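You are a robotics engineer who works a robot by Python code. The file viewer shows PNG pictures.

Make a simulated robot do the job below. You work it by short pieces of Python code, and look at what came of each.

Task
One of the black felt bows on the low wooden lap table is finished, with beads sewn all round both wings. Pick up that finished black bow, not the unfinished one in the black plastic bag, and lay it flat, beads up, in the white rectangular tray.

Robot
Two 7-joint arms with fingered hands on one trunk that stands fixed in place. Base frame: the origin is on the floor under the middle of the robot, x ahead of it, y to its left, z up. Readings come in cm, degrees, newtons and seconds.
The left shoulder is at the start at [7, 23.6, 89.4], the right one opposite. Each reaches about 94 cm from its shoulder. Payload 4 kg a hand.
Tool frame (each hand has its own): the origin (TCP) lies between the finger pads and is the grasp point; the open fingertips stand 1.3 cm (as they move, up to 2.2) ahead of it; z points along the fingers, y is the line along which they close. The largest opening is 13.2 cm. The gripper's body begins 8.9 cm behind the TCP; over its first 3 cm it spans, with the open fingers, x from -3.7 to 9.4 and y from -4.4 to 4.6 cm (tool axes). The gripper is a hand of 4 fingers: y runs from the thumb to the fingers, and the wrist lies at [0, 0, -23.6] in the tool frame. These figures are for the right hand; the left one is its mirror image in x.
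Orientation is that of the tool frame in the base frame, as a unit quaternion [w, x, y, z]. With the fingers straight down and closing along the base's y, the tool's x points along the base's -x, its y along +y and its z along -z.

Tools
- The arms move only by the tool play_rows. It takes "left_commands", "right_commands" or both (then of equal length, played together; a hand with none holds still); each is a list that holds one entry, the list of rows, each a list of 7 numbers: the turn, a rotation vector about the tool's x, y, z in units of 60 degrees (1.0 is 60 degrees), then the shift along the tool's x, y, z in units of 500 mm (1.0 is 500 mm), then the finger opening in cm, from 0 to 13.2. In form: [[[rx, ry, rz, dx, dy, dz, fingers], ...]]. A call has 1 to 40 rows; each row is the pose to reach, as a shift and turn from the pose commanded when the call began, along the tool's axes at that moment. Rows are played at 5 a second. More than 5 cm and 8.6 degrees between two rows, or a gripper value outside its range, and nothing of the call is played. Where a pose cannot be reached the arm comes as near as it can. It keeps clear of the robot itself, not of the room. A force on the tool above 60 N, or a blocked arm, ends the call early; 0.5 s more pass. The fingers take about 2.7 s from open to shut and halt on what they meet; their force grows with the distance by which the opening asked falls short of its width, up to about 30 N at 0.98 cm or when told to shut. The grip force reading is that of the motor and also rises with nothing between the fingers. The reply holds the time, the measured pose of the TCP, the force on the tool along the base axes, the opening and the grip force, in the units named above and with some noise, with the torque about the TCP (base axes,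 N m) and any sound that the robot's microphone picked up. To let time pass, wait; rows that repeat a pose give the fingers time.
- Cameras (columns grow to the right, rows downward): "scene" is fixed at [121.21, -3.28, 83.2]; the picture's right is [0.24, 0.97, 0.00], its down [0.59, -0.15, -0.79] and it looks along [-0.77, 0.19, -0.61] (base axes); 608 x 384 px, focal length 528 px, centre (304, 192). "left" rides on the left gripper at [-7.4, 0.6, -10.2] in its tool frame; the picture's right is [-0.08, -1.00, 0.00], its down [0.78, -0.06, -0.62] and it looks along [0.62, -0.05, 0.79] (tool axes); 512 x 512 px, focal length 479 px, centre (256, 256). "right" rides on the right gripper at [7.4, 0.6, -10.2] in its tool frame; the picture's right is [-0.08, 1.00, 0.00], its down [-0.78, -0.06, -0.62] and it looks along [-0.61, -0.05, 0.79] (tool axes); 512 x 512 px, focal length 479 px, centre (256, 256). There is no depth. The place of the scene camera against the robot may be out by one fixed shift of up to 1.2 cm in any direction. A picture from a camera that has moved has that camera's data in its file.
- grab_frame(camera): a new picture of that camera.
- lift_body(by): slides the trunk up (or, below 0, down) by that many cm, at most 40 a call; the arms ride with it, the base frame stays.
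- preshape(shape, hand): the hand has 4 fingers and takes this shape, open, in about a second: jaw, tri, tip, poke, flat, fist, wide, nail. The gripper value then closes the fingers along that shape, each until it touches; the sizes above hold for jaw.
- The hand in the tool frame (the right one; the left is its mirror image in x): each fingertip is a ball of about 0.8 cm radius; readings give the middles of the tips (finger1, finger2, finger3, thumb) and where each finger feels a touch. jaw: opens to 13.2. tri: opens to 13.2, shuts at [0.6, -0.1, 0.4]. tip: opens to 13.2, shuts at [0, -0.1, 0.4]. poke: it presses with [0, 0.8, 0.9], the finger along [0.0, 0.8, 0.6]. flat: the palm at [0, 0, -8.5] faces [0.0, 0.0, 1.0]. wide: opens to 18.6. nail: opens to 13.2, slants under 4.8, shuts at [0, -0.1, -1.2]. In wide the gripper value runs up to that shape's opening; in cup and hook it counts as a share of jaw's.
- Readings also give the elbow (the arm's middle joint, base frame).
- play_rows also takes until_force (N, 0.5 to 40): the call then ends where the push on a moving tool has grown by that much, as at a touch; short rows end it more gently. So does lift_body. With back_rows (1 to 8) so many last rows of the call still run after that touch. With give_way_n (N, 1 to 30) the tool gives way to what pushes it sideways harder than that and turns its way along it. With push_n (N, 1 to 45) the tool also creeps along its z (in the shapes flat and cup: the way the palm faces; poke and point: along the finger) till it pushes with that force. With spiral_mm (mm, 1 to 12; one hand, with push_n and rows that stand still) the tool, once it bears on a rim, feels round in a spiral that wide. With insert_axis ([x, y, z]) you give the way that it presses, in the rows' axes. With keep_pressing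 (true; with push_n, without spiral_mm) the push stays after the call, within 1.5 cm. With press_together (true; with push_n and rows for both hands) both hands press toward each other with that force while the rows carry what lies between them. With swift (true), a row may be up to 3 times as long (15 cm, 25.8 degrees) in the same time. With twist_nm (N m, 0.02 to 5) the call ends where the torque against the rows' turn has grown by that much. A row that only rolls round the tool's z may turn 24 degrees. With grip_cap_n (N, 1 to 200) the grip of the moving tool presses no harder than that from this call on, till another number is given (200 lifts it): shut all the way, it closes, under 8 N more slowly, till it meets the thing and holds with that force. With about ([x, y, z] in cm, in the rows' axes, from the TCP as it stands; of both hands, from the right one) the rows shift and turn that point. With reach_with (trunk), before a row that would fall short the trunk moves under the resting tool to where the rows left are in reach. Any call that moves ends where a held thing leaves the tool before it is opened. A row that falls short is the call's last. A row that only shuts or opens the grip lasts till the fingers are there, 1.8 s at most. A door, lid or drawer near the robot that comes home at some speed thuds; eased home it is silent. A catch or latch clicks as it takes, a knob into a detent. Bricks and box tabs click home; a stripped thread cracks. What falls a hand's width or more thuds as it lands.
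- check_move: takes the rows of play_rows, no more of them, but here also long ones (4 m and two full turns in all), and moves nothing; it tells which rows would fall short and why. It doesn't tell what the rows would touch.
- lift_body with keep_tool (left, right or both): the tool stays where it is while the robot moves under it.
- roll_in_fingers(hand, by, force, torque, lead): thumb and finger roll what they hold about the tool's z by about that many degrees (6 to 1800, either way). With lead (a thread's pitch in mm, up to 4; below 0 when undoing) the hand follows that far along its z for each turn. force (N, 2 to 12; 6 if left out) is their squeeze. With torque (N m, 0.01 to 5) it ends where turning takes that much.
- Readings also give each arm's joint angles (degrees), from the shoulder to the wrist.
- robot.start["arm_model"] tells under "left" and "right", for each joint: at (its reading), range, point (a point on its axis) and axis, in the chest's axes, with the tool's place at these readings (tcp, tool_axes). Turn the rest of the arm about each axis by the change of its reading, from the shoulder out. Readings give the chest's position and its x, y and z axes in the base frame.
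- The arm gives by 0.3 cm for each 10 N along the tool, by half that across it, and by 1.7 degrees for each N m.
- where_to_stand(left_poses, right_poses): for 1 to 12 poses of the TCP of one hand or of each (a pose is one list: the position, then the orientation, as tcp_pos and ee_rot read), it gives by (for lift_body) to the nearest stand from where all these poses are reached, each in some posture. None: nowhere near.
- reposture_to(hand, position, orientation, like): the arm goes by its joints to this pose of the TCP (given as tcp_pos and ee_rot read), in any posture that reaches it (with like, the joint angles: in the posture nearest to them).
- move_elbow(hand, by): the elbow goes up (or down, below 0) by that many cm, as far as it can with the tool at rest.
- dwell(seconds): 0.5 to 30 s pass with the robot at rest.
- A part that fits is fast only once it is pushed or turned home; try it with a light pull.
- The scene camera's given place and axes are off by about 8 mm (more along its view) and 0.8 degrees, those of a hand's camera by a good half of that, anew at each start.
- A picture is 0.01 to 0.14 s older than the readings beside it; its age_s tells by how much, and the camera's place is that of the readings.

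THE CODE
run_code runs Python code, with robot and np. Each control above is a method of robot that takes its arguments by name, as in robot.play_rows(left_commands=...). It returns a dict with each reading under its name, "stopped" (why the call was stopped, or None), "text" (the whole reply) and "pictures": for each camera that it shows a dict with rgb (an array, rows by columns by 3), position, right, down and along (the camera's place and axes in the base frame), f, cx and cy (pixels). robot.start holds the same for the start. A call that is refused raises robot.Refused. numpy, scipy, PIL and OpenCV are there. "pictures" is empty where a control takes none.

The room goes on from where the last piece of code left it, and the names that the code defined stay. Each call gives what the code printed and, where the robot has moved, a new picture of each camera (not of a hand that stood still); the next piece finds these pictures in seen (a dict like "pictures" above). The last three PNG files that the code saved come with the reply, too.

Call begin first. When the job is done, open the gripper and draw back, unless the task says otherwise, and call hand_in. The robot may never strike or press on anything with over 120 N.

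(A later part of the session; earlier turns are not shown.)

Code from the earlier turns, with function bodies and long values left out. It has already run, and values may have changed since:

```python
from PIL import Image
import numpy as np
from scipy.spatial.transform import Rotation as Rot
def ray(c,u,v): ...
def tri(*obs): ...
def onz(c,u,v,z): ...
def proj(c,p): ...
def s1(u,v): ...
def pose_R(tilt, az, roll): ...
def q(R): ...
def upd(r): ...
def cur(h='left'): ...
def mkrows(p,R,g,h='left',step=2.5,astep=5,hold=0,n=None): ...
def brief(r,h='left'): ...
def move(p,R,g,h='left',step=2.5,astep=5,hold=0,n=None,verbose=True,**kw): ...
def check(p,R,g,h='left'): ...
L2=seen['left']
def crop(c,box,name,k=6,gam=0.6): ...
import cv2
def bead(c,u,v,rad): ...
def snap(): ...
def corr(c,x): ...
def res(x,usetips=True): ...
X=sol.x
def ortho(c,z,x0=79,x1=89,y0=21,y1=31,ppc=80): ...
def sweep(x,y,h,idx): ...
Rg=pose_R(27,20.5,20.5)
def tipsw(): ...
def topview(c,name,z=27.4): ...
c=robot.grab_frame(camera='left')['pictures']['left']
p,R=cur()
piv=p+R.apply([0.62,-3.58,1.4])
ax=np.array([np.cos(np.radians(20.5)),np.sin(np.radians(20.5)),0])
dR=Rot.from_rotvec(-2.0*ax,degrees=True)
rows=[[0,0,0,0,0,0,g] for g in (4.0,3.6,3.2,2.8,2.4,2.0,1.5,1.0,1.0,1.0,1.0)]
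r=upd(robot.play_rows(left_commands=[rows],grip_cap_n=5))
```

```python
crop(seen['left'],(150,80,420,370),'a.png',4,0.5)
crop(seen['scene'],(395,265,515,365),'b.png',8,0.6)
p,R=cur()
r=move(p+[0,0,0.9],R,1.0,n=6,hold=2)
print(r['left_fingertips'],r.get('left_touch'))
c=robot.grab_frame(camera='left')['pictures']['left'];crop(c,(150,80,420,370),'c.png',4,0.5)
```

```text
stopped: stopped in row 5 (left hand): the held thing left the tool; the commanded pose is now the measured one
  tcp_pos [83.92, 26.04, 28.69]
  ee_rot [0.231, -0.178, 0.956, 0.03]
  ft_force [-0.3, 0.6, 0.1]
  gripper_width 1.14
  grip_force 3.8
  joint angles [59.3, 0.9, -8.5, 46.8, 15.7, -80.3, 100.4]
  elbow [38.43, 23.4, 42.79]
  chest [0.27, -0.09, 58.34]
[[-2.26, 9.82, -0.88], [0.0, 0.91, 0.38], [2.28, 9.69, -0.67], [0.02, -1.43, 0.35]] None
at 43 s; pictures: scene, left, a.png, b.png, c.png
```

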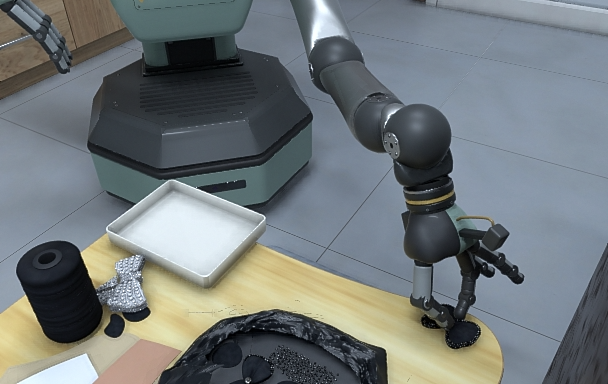

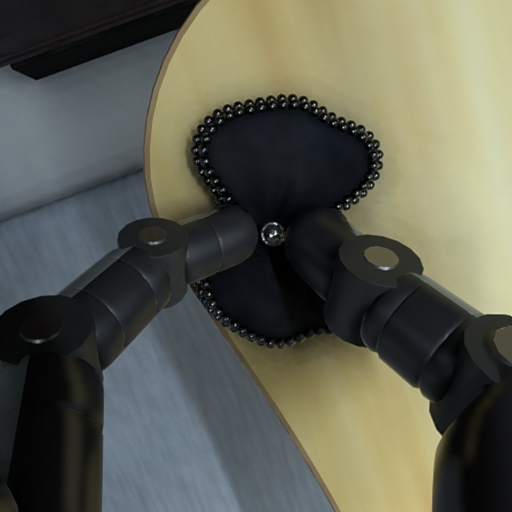

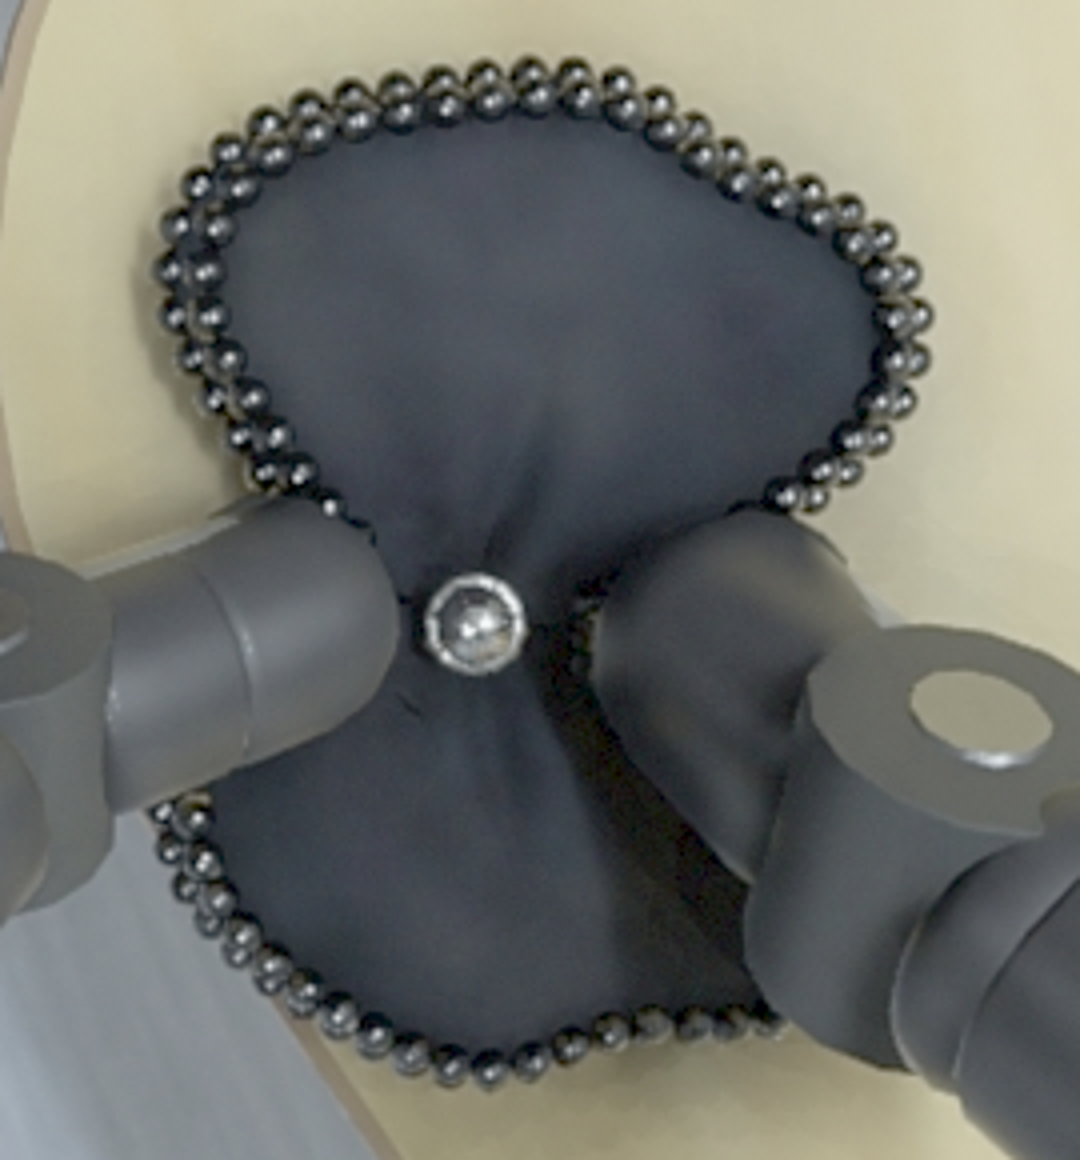

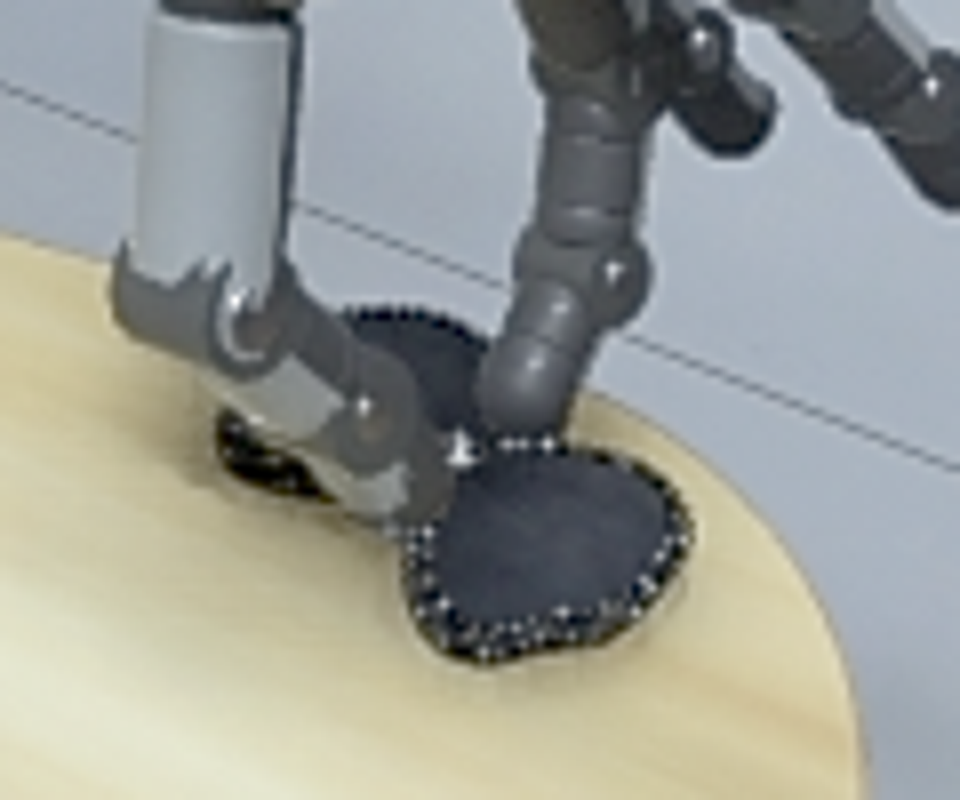

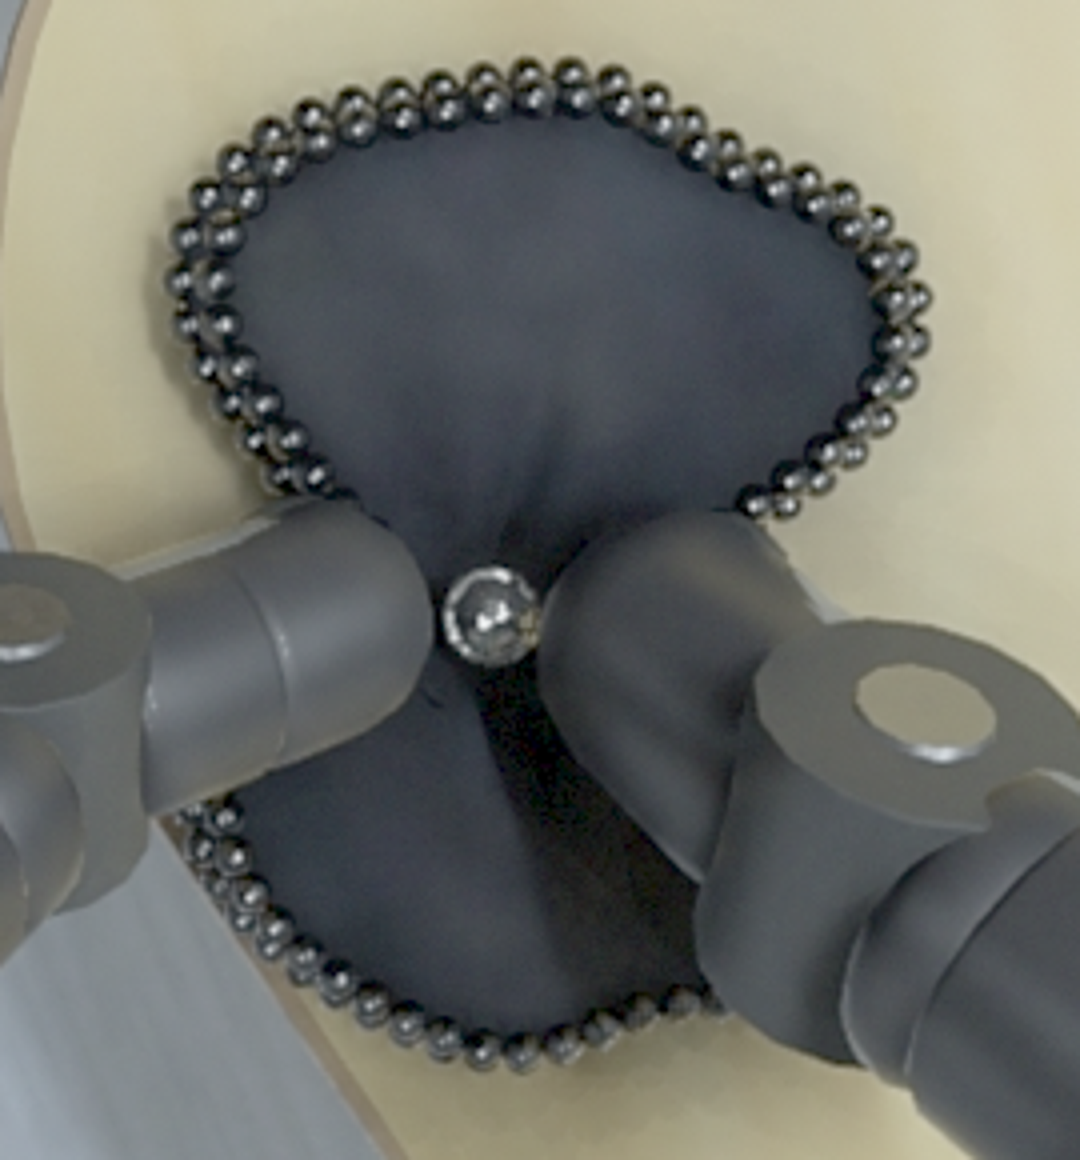

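```python
p,R=cur()
r=move(p+[-0.5,0,1.5],R,1.2,n=5,verbose=False)
r=move([82.5,25.7,33],Rg,3,n=5,verbose=False)
r=upd(robot.preshape(shape='nail',hand='left'));print(r['left_fingertips'])
r=upd(robot.lift_body(by=-4,keep_tool='left'));brief(r)
for g in (4.6,3.6,2.5,1.5,0.5,4.0):
    r=upd(robot.play_rows(left_commands=[[[0,0,0,0,0,0,g]]*3]));print(g,r['left_gripper_width'],r['left_fingertips'])
    if g==1.5:
        crop(r['pictures']['left'],(60,120,460,420),'a.png',3,0.5);crop(r['pictures']['scene'],(385,215,545,355),'b.png',6,0.6)
for t in (16,18,20,22,24):
    print(t,check([84.6,26,27.0],pose_R(t,18,18),4.0))
```

```text
[[-2.28, 10.17, -1.26], [-0.02, 7.34, 0.46], [2.31, 10.27, -1.16], [-0.02, -7.0, 0.53]]
stopped: None
  tcp_pos [82.44, 25.7, 33.13]
  ee_rot [0.231, -0.173, 0.957, 0.039]
  ft_force [-0.7, 0.1, 0.4]
  gripper_width 13.14
  grip_force 0.0
  joint angles [62.1, 2.8, -12.1, 55.4, 17.0, -92.0, 99.5]
  elbow [39.15, 24.33, 40.92]
  chest [0.19, 0.1, 54.42]
4.6 4.78 [[-2.28, 10.09, -1.07], [0.0, 3.15, -1.08], [2.28, 10.22, -1.31], [0.0, -3.3, -1.12]]
3.6 3.73 [[-2.35, 10.09, -1.03], [-0.01, 2.62, -1.1], [2.32, 9.88, -0.92], [0.0, -2.79, -1.33]]
2.5 2.52 [[-2.29, 10.17, -1.13], [0.02, 1.93, -1.08], [2.3, 10.09, -1.16], [-0.03, -2.22, -1.24]]
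1.5 1.6 [[-2.29, 10.17, -1.13], [-0.02, 1.56, -1.11], [2.33, 10.05, -1.0], [0.01, -1.81, -1.3]]
Traceback (most recent call last):
  File "code19", line 10, in <module>
    crop(r['pictures']['left'],(60,120,460,420),'a.png',3,0.5);crop(r['pictures']['scene'],(385,215,545,355),'b.png',6,0.6)
         ~~~~~~~~~~~~~^^^^^^^^
KeyError: 'left'
at 56 s; pictures: scene, right, left
```

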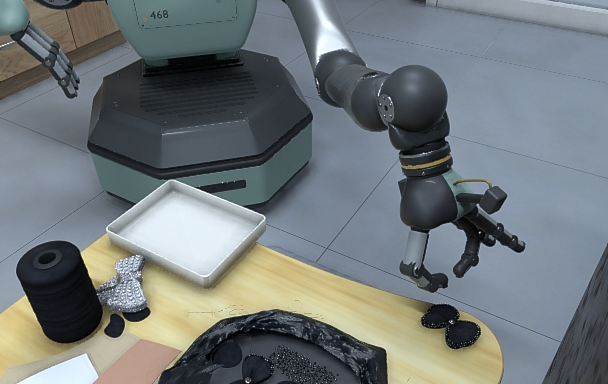

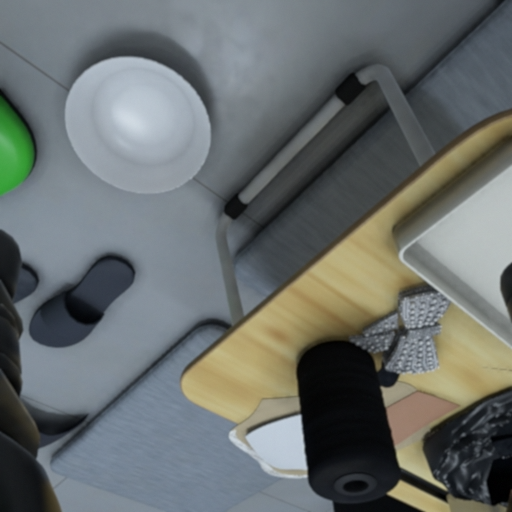

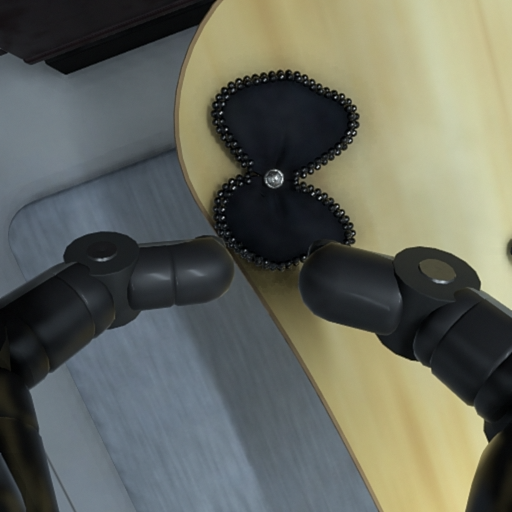

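```python
crop(seen['left'],(60,160,460,400),'a.png',3,0.5);crop(seen['scene'],(385,215,545,355),'b.png',6,0.6)
topview(seen['left'],'c.png')
cc=corr(seen['left'],X);print(onz(cc,*bead(cc,274,178,10),27.57))
for t in (16,18,20,22,24):
    print(t,check([84.5,25.8,27.0],pose_R(t,18,18),4.0))
```

```text
[84.2  25.9  27.57]
16 left hand would fall short: row 3 (row 3: the arm is stretched; short by 0.6 cm and 1.0 degrees; no clear posture reaches the last pose from here; it does with the tool turned by [9.0, -29.0, 0.0] degrees about the base axes; with reach_with the robot looks for a place from which the rows are in reach)
left fingertips at the last pose, as now bent (base frame): [[83.2, 36.0, 28.7], [83.7, 27.2, 28.0], [79.0, 34.7, 27.3], [84.7, 24.0, 28.2]]
18 every row is in reach
left fingertips at the last pose, as now bent (base frame): [[83.1, 36.0, 28.8], [83.7, 27.2, 28.0], [79.0, 34.7, 27.2], [84.7, 24.0, 28.2]]
20 every row is in reach
left fingertips at the last pose, as now bent (base frame): [[83.1, 36.0, 28.8], [83.7, 27.2, 28.0], [79.0, 34.7, 27.2], [84.6, 24.0, 28.2]]
22 every row is in reach
left fingertips at the last pose, as now bent (base frame): [[83.0, 36.0, 28.9], [83.6, 27.2, 28.0], [79.0, 34.7, 27.1], [84.6, 24.0, 28.2]]
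24 every row is in reach
left fingertips at the last pose, as now bent (base frame): [[82.9, 36.0, 28.9], [83.6, 27.1, 28.0], [79.0, 34.7, 27.0], [84.6, 24.0, 28.2]]
at 56 s; pictures: scene, a.png, b.png, c.png
```

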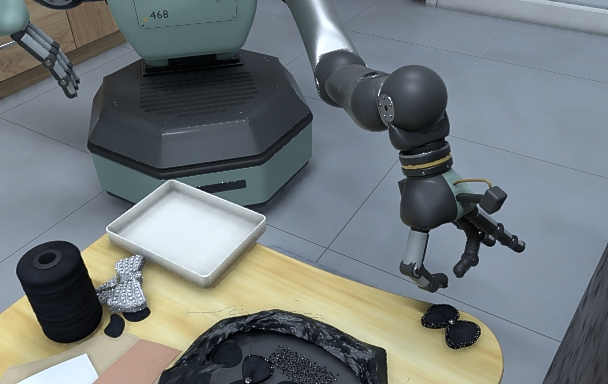

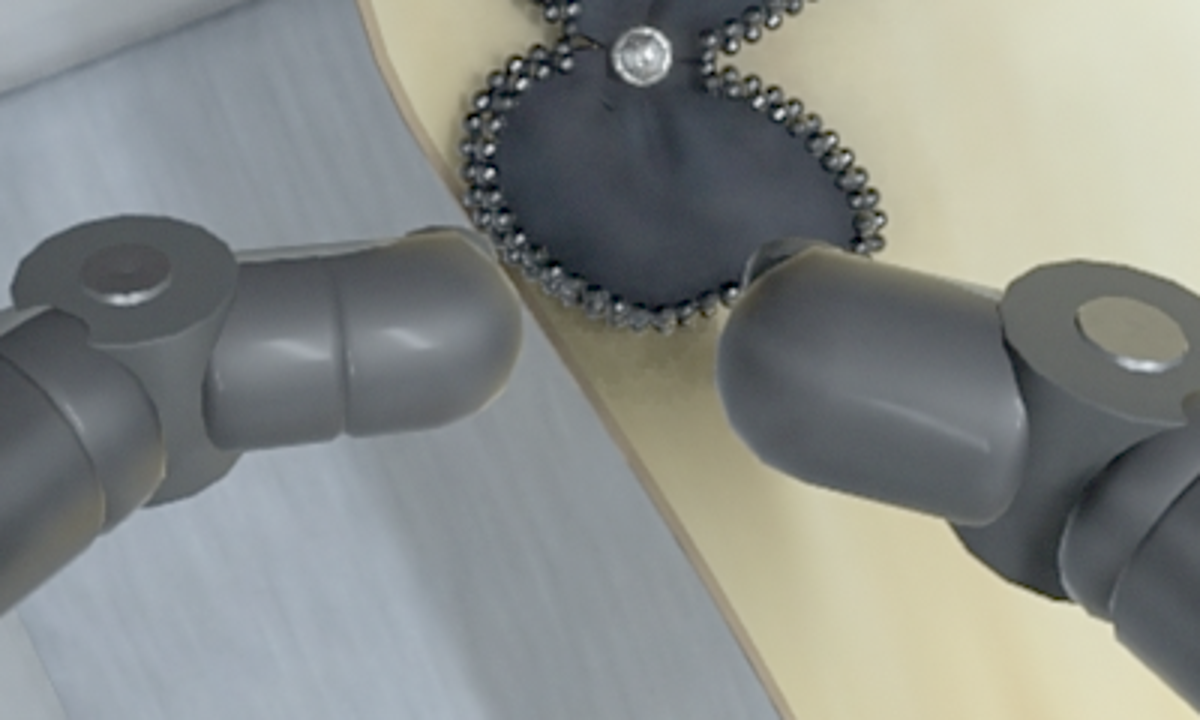

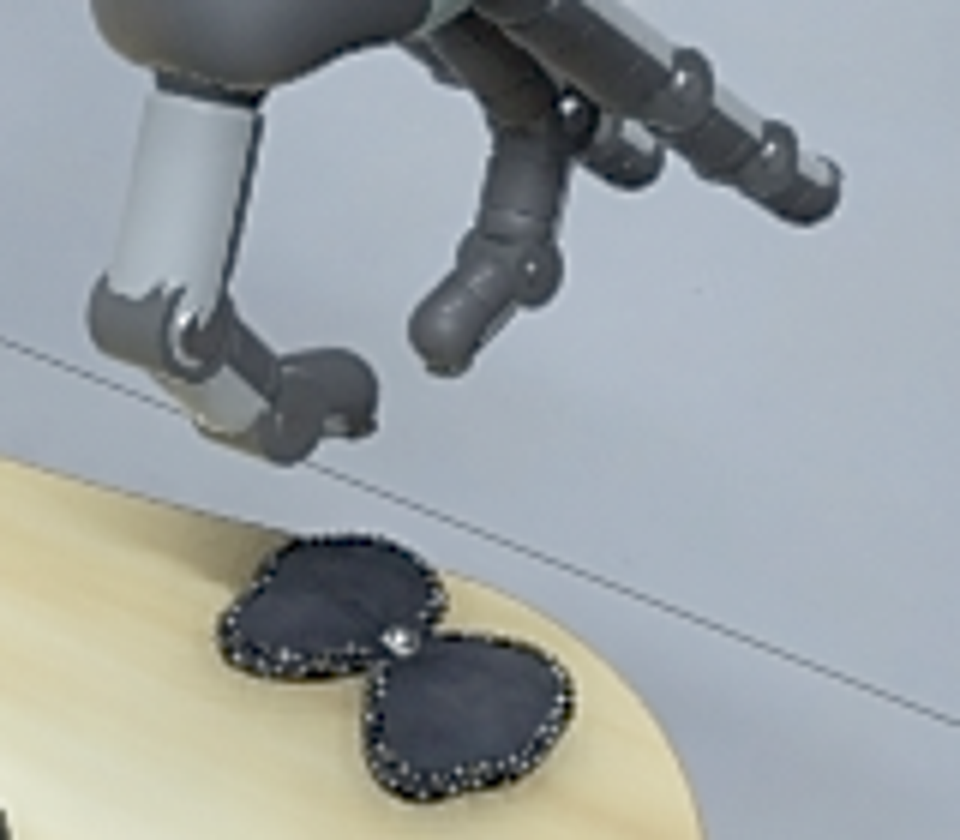

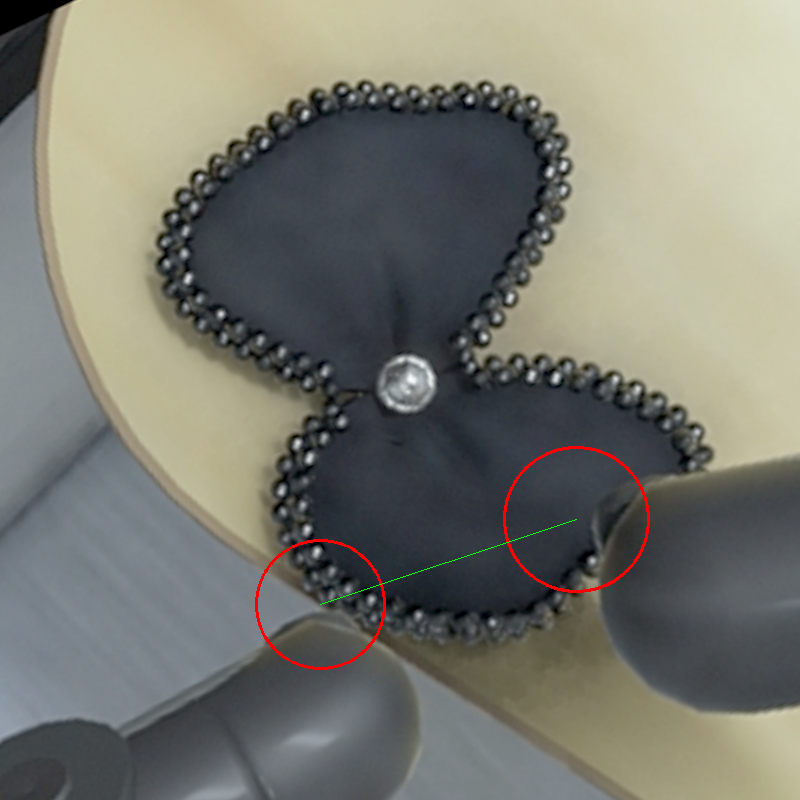

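```python
r=upd(robot.play_rows(left_commands=[[[0,0,0,0,0,0,4.0]]*3]))
Rg=pose_R(19.5,21,21)
r=move([84.6,25.95,28.8],Rg,4.0,step=0.7,astep=1.5,hold=3,until_force=4)
print(r['left_fingertips'],tipsw())
c=robot.grab_frame(camera='left')['pictures']['left'];topview(c,'a.png')
```

```text
stopped: None
  tcp_pos [84.73, 25.97, 28.78]
  ee_rot [0.168, -0.181, 0.969, 0.033]
  ft_force [-0.2, -0.1, -1.0]
  gripper_width 3.9
  grip_force 0.0
  joint angles [74.9, -0.3, -6.6, 24.5, 12.0, -81.0, 102.2]
  elbow [41.28, 23.16, 48.44]
  chest [0.19, 0.1, 54.41]
[[-2.29, 10.17, -1.13], [0.06, 2.77, -1.12], [2.24, 10.06, -0.93], [-0.05, -2.97, -1.27]] [array([82.71, 36.09, 30.65]), array([83.33, 28.39, 29.82]), array([78.83, 34.47, 28.93]), array([85.45, 23.06, 29.98])]
at 60 s; pictures: scene, left, a.png
```

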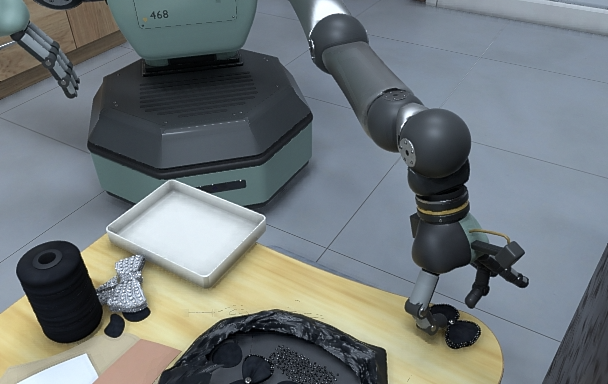

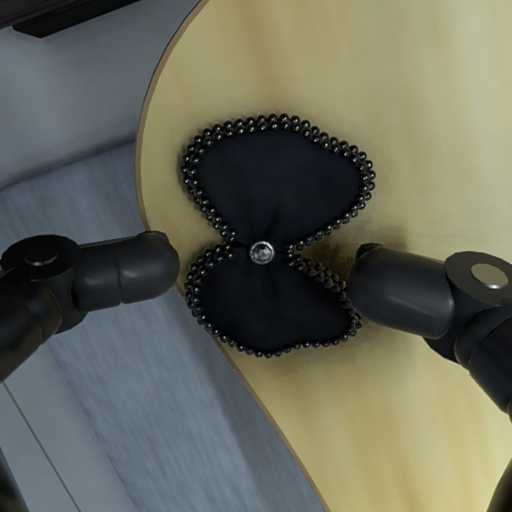

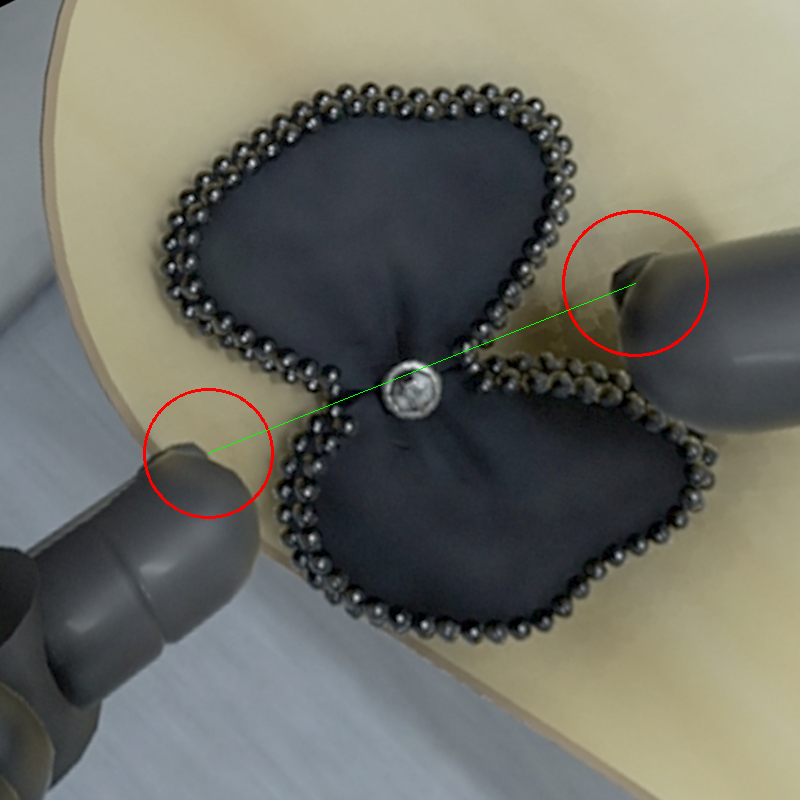

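```python
r=move([84.52,25.98,26.7],Rg,4.0,step=0.12,until_force=3)
print(r['left_fingertips'],r.get('left_touch'),r['left_wrist_torque'],tipsw())
c=robot.grab_frame(camera='left')['pictures']['left'];topview(c,'a.png')
crop(robot.grab_frame(camera='scene')['pictures']['scene'],(395,265,515,365),'b.png',8,0.6)
```

```text
stopped: stopped in row 18 (left hand): the force on the tool changed by as much as was asked; the commanded pose now lies on the row's line, as far along as the tool got
  tcp_pos [84.5, 25.92, 26.91]
  ee_rot [0.166, -0.18, 0.969, 0.032]
  ft_force [-0.2, 0.1, 0.1]
  gripper_width 3.96
  grip_force 0.1
  joint angles [73.3, -0.3, -6.0, 24.6, 12.1, -79.7, 101.7]
  elbow [41.3, 22.79, 47.31]
  chest [0.18, 0.09, 54.41]
[[-2.29, 10.17, -1.13], [0.06, 2.77, -1.12], [2.24, 10.06, -0.93], [-0.05, -2.97, -1.27]] [None, [0.53, 2.44, -0.35], None, None] [0.01, -0.01, 0.05] [array([82.51, 36.05, 28.76]), array([83.1 , 28.35, 27.95]), array([78.62, 34.44, 27.06]), array([85.22, 23.01, 28.12])]
at 65 s; pictures: scene, left, a.png, b.png
```

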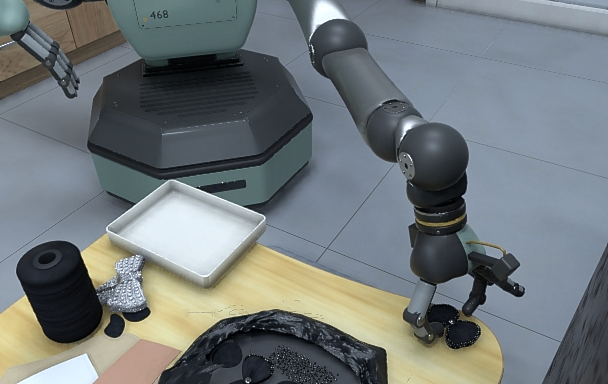

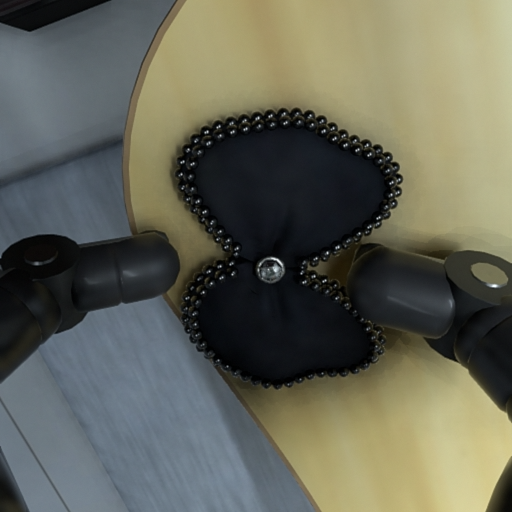

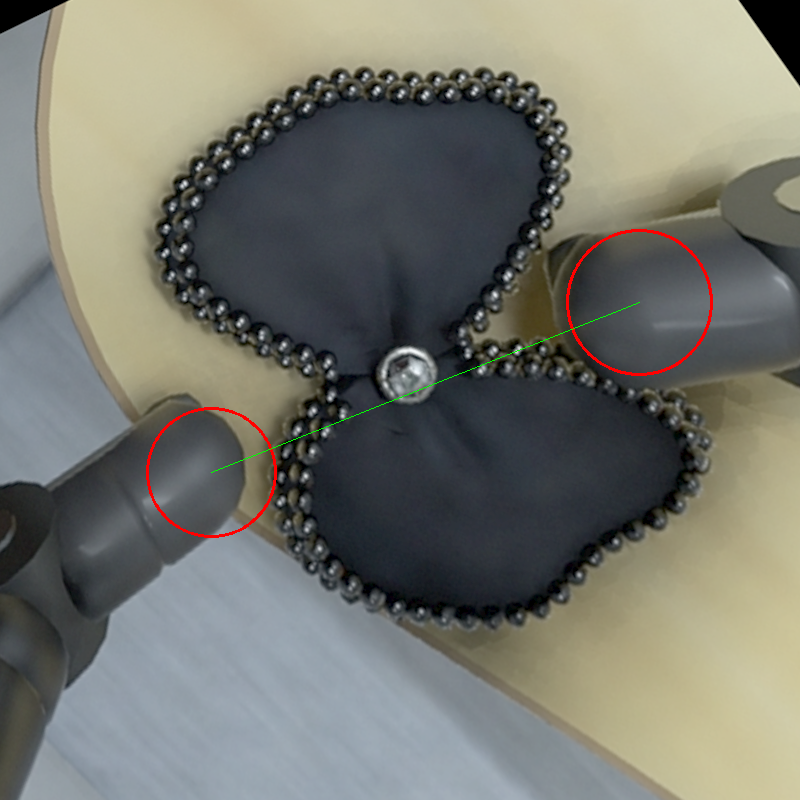

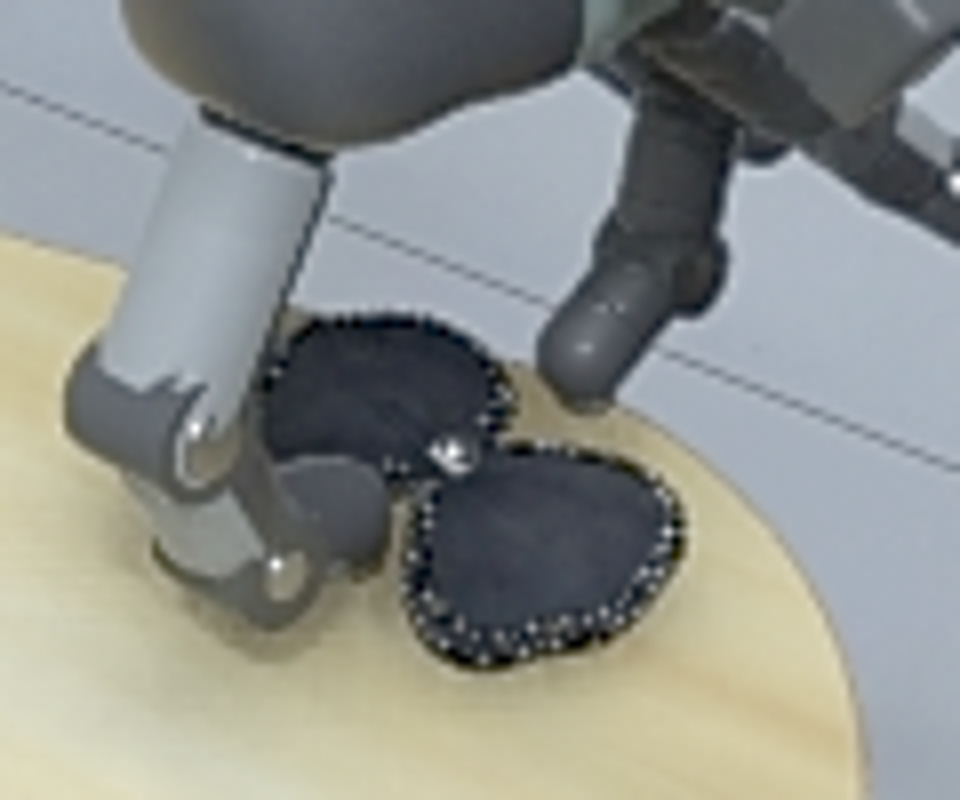

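```python
r=upd(robot.play_rows(left_commands=[[[0,0,0,0,0,0,4.0]]*6],push_n=3))
brief(r);print(r['left_fingertips'],r.get('left_touch'),r.get('left_mean force'),r['left_wrist_torque'],tipsw())
```

```text
stopped: None
  tcp_pos [84.52, 25.93, 26.88]
  ee_rot [0.166, -0.18, 0.969, 0.032]
  ft_force [-1.0, 0.4, 4.2]
  gripper_width 3.96
  grip_force 0.0
  joint angles [73.5, -0.4, -6.0, 24.3, 12.1, -79.5, 101.7]
  elbow [41.22, 23.06, 47.64]
  chest [0.17, 0.09, 54.42]
[[-2.29, 10.17, -1.13], [0.06, 2.77, -1.12], [2.24, 10.06, -0.93], [-0.05, -2.97, -1.27]] [None, [0.5, 2.38, -0.36], None, None] [-0.92, 0.17, 2.66] [0.06, 0.05, 0.02] [array([82.53, 36.06, 28.73]), array([83.12, 28.36, 27.92]), array([78.64, 34.45, 27.03]), array([85.24, 23.02, 28.09])]
at 67 s; pictures: scene
```

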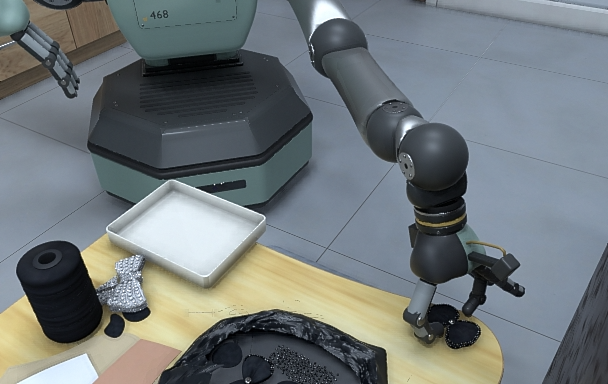

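```python
p,R=cur();piv=p+R.apply([0.5,2.4,-0.36])
ax=np.array([np.cos(np.radians(21)),np.sin(np.radians(21)),0])
dR=Rot.from_rotvec(1.1*ax,degrees=True)
r=move(piv+dR.apply(p-piv),dR*R,4.0,n=3,hold=3,push_n=3)
print(r['left_fingertips'],r.get('left_touch'),r.get('left_mean force'),r['left_wrist_torque'],tipsw())
r=upd(robot.play_rows(left_commands=[[[0,0,0,0,0,0,0.0]]*10],push_n=3,grip_cap_n=5))
brief(r);print(r['left_fingertips'],r.get('left_touch'),r.get('left_mean force'),r['left_wrist_torque'],tipsw())
c=robot.grab_frame(camera='left')['pictures']['left'];crop(c,(150,90,440,410),'a.png',4,0.5)
crop(robot.grab_frame(camera='scene')['pictures']['scene'],(395,265,515,365),'b.png',8,0.6)
```

```text
stopped: None
  tcp_pos [84.55, 25.9, 26.92]
  ee_rot [0.163, -0.177, 0.97, 0.038]
  ft_force [0.6, 0.3, 4.0]
  gripper_width 3.9
  grip_force 0.1
  joint angles [74.9, -0.6, -6.8, 21.6, 11.7, -78.7, 102.3]
  elbow [41.36, 22.84, 48.4]
  chest [0.17, 0.09, 54.41]
[[-2.29, 10.17, -1.13], [-0.04, 2.81, -1.02], [2.24, 10.06, -0.93], [0.0, -2.92, -1.27]] [None, [0.5, 2.35, -0.25], None, [0.69, -2.34, -0.32]] [-0.15, 0.07, 2.95] [0.01, 0.06, 0.0] [array([82.62, 36.01, 28.9 ]), array([83.28, 28.41, 27.94]), array([78.71, 34.44, 27.22]), array([85.2 , 23.  , 28.07])]
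stopped: None
  tcp_pos [84.5, 25.89, 26.76]
  ee_rot [0.162, -0.177, 0.97, 0.04]
  ft_force [-0.6, 0.0, 2.7]
  gripper_width 2.22
  grip_force 4.6
  joint angles [75.2, -0.6, -6.8, 20.8, 11.5, -78.3, 102.5]
  elbow [41.48, 23.07, 48.83]
  chest [0.17, 0.09, 54.41]
[[-2.24, 8.62, 0.02], [0.02, 1.68, -1.1], [2.27, 8.52, 0.08], [0.04, -2.35, -1.32]] [None, [0.1, 1.3, -0.49], None, [0.12, -1.84, -0.67]] [0.21, -0.06, 3.31] [0.02, 0.02, 0.0] [array([83.42, 34.69, 27.65]), array([83.55, 27.3 , 27.83]), array([79.48, 33.11, 26.11]), array([84.91, 23.5 , 27.95])]
at 70 s; pictures: scene, left, a.png, b.png
```

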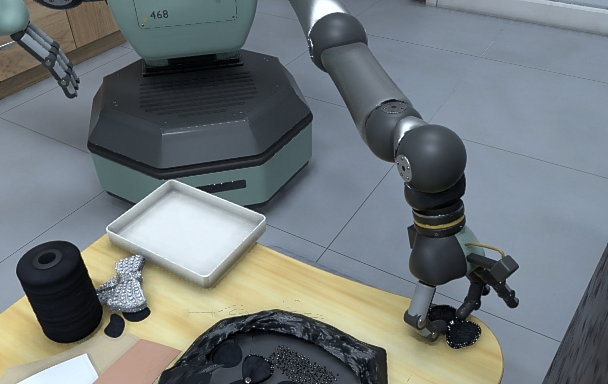

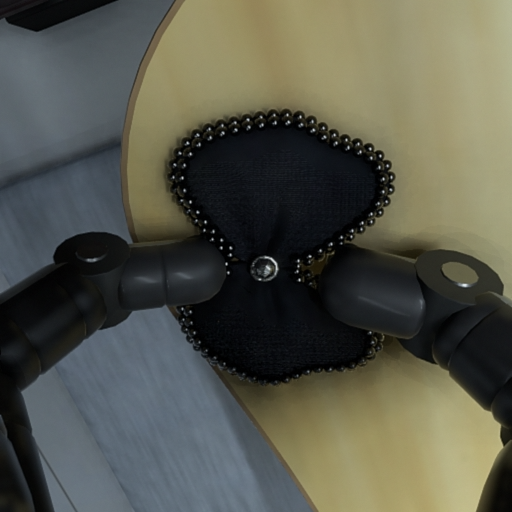

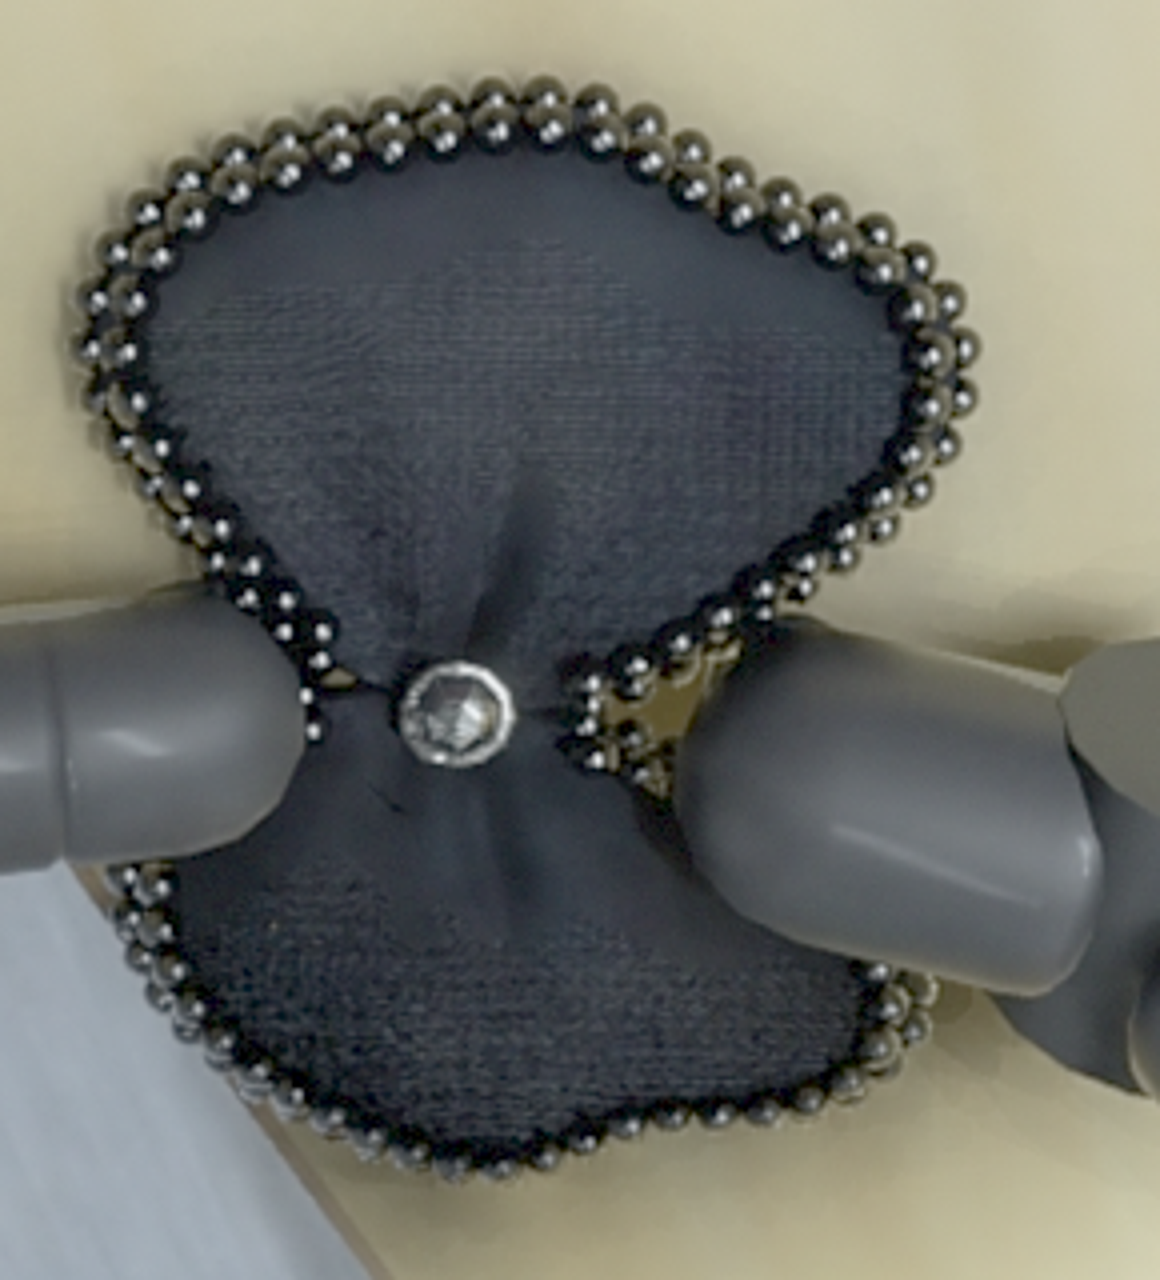

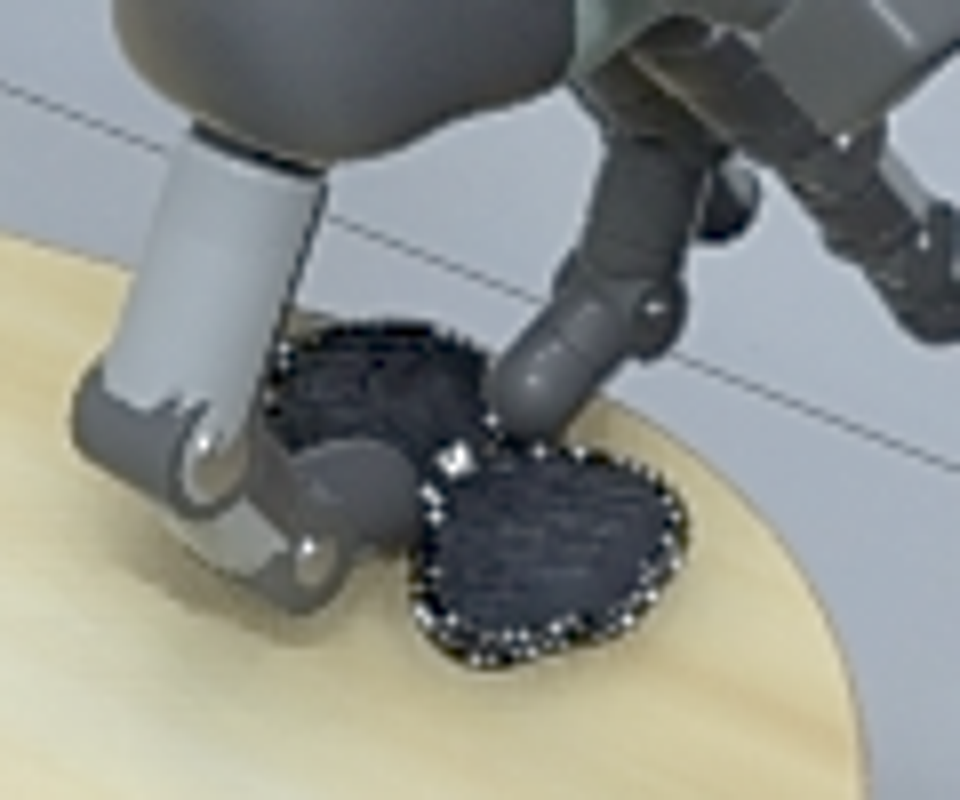

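```python
p,R=cur()
r=move(p+[0,0,1.5],R,0.0,n=6,hold=3)
print(r['left_fingertips'],r.get('left_touch'),tipsw())
c=robot.grab_frame(camera='left')['pictures']['left'];crop(c,(150,90,440,410),'a.png',3,0.5)
crop(robot.grab_frame(camera='scene')['pictures']['scene'],(395,265,515,365),'b.png',8,0.6)
```

```text
stopped: stopped in row 6 (left hand): the held thing left the tool; the commanded pose is now the measured one
  tcp_pos [84.57, 26.05, 27.76]
  ee_rot [0.162, -0.177, 0.97, 0.04]
  ft_force [0.4, -0.1, 0.7]
  gripper_width 0.83
  grip_force 0.1
  joint angles [75.7, -0.6, -6.9, 21.4, 11.9, -79.4, 102.1]
  elbow [41.29, 22.78, 48.92]
  chest [0.19, 0.09, 54.41]
[[-2.29, 10.22, -1.27], [0.05, 0.92, -1.05], [2.31, 10.19, -1.23], [0.04, -1.52, -1.3]] None [array([82.57, 36.18, 29.92]), array([83.88, 26.75, 28.75]), array([78.53, 34.64, 28.37]), array([84.69, 24.44, 28.94])]
at 72 s; pictures: scene, left, a.png, b.png
```

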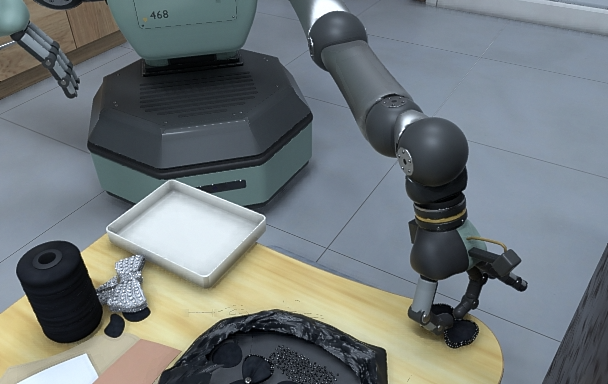

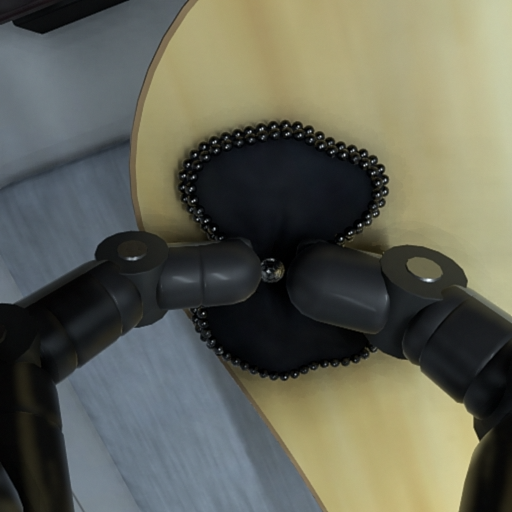

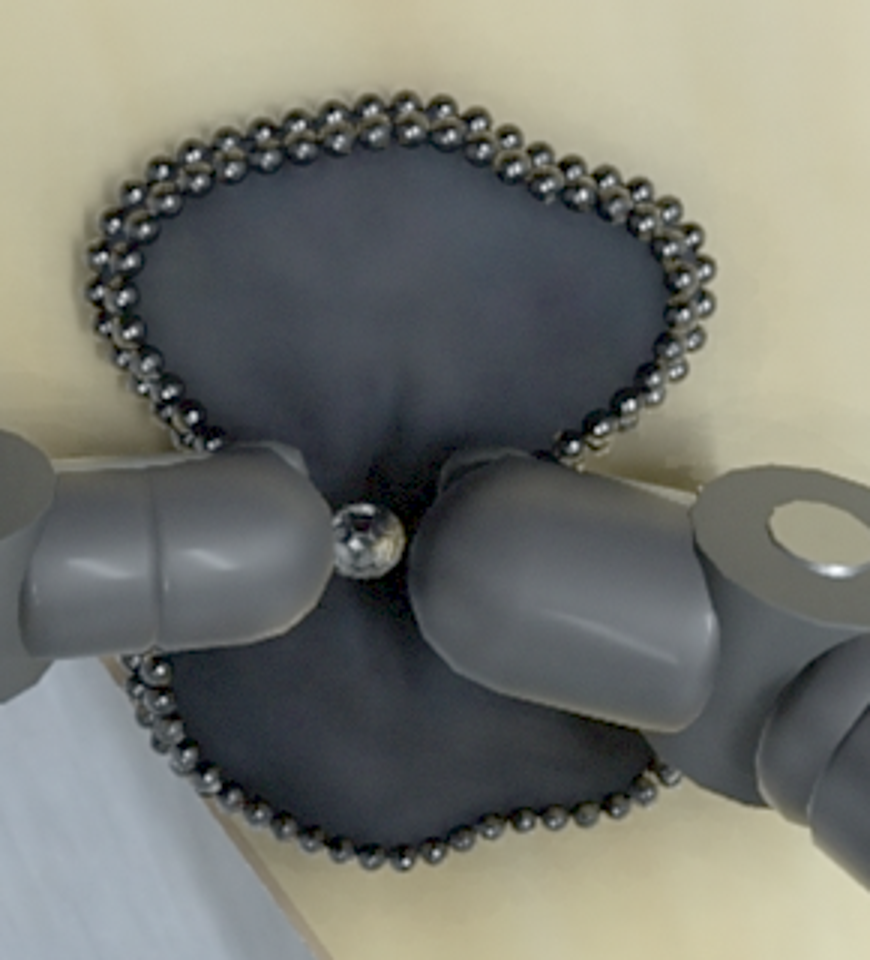

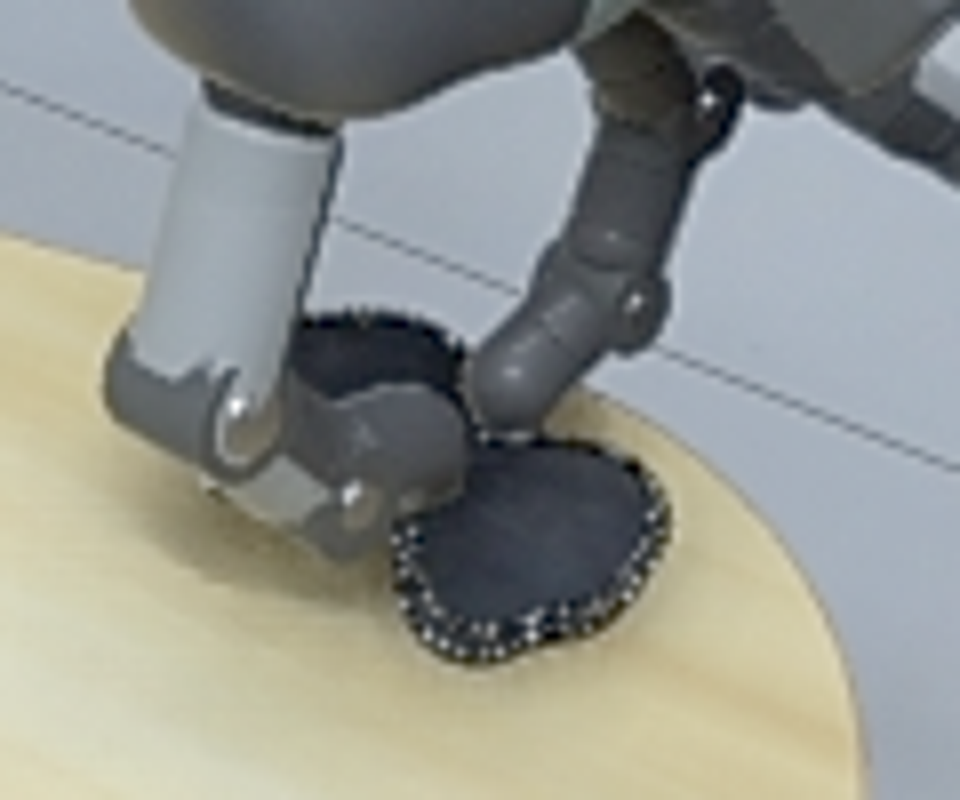

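```python
p,R=cur()
r=move(p+[-0.3,0,2.5],R,0.8,n=5,verbose=False)
r=upd(robot.play_rows(left_commands=[[[0,0,0,0,0,0,4.0]]*4]))
c=robot.grab_frame(camera='left')['pictures']['left'];topview(c,'b.png')
def gridview(c,z,x0,x1,y0,y1,ppc,name,step=5):
    im=ortho(c,z,x0,x1,y0,y1,ppc);im=((im/255.)**.7*255).astype('uint8').copy()
    for x in range(int(np.ceil(x0/step))*step,int(x1)+1,step):
        k=int((x1-x)*ppc);cv2.line(im,(0,k),(im.shape[1],k),(255,0,0),1);cv2.putText(im,str(x),(2,k+12),0,.45,(255,255,0))
    for y in range(int(np.ceil(y0/step))*step,int(y1)+1,step):
        k=int((y1-y)*ppc);cv2.line(im,(k,0),(k,im.shape[0]),(255,0,0),1);cv2.putText(im,str(y),(k+2,12),0,.45,(255,255,0))
    Image.fromarray(im).save(name)
gridview(corr(L2,X),26.95,45,95,-15,40,20,'a.png')
for P in ([76,13,26.7],[75,12,26.7],[77,15,26.7]):
    print(P,check(P,pose_R(0,0,21),2.5))
```

```text
[76, 13, 26.7] every row is in reach
left fingertips at the last pose, as now bent (base frame): [[74.4, 23.4, 28.0], [74.9, 15.6, 27.9], [70.1, 21.7, 28.0], [77.0, 10.3, 28.1]]
[75, 12, 26.7] every row is in reach
left fingertips at the last pose, as now bent (base frame): [[73.4, 22.3, 28.0], [73.9, 14.6, 27.9], [69.1, 20.7, 28.0], [76.0, 9.3, 28.1]]
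[77, 15, 26.7] every row is in reach
left fingertips at the last pose, as now bent (base frame): [[75.4, 25.4, 28.0], [75.9, 17.6, 27.9], [71.1, 23.7, 28.0], [78.0, 12.3, 28.1]]
at 75 s; pictures: scene, left, b.png, a.png
```

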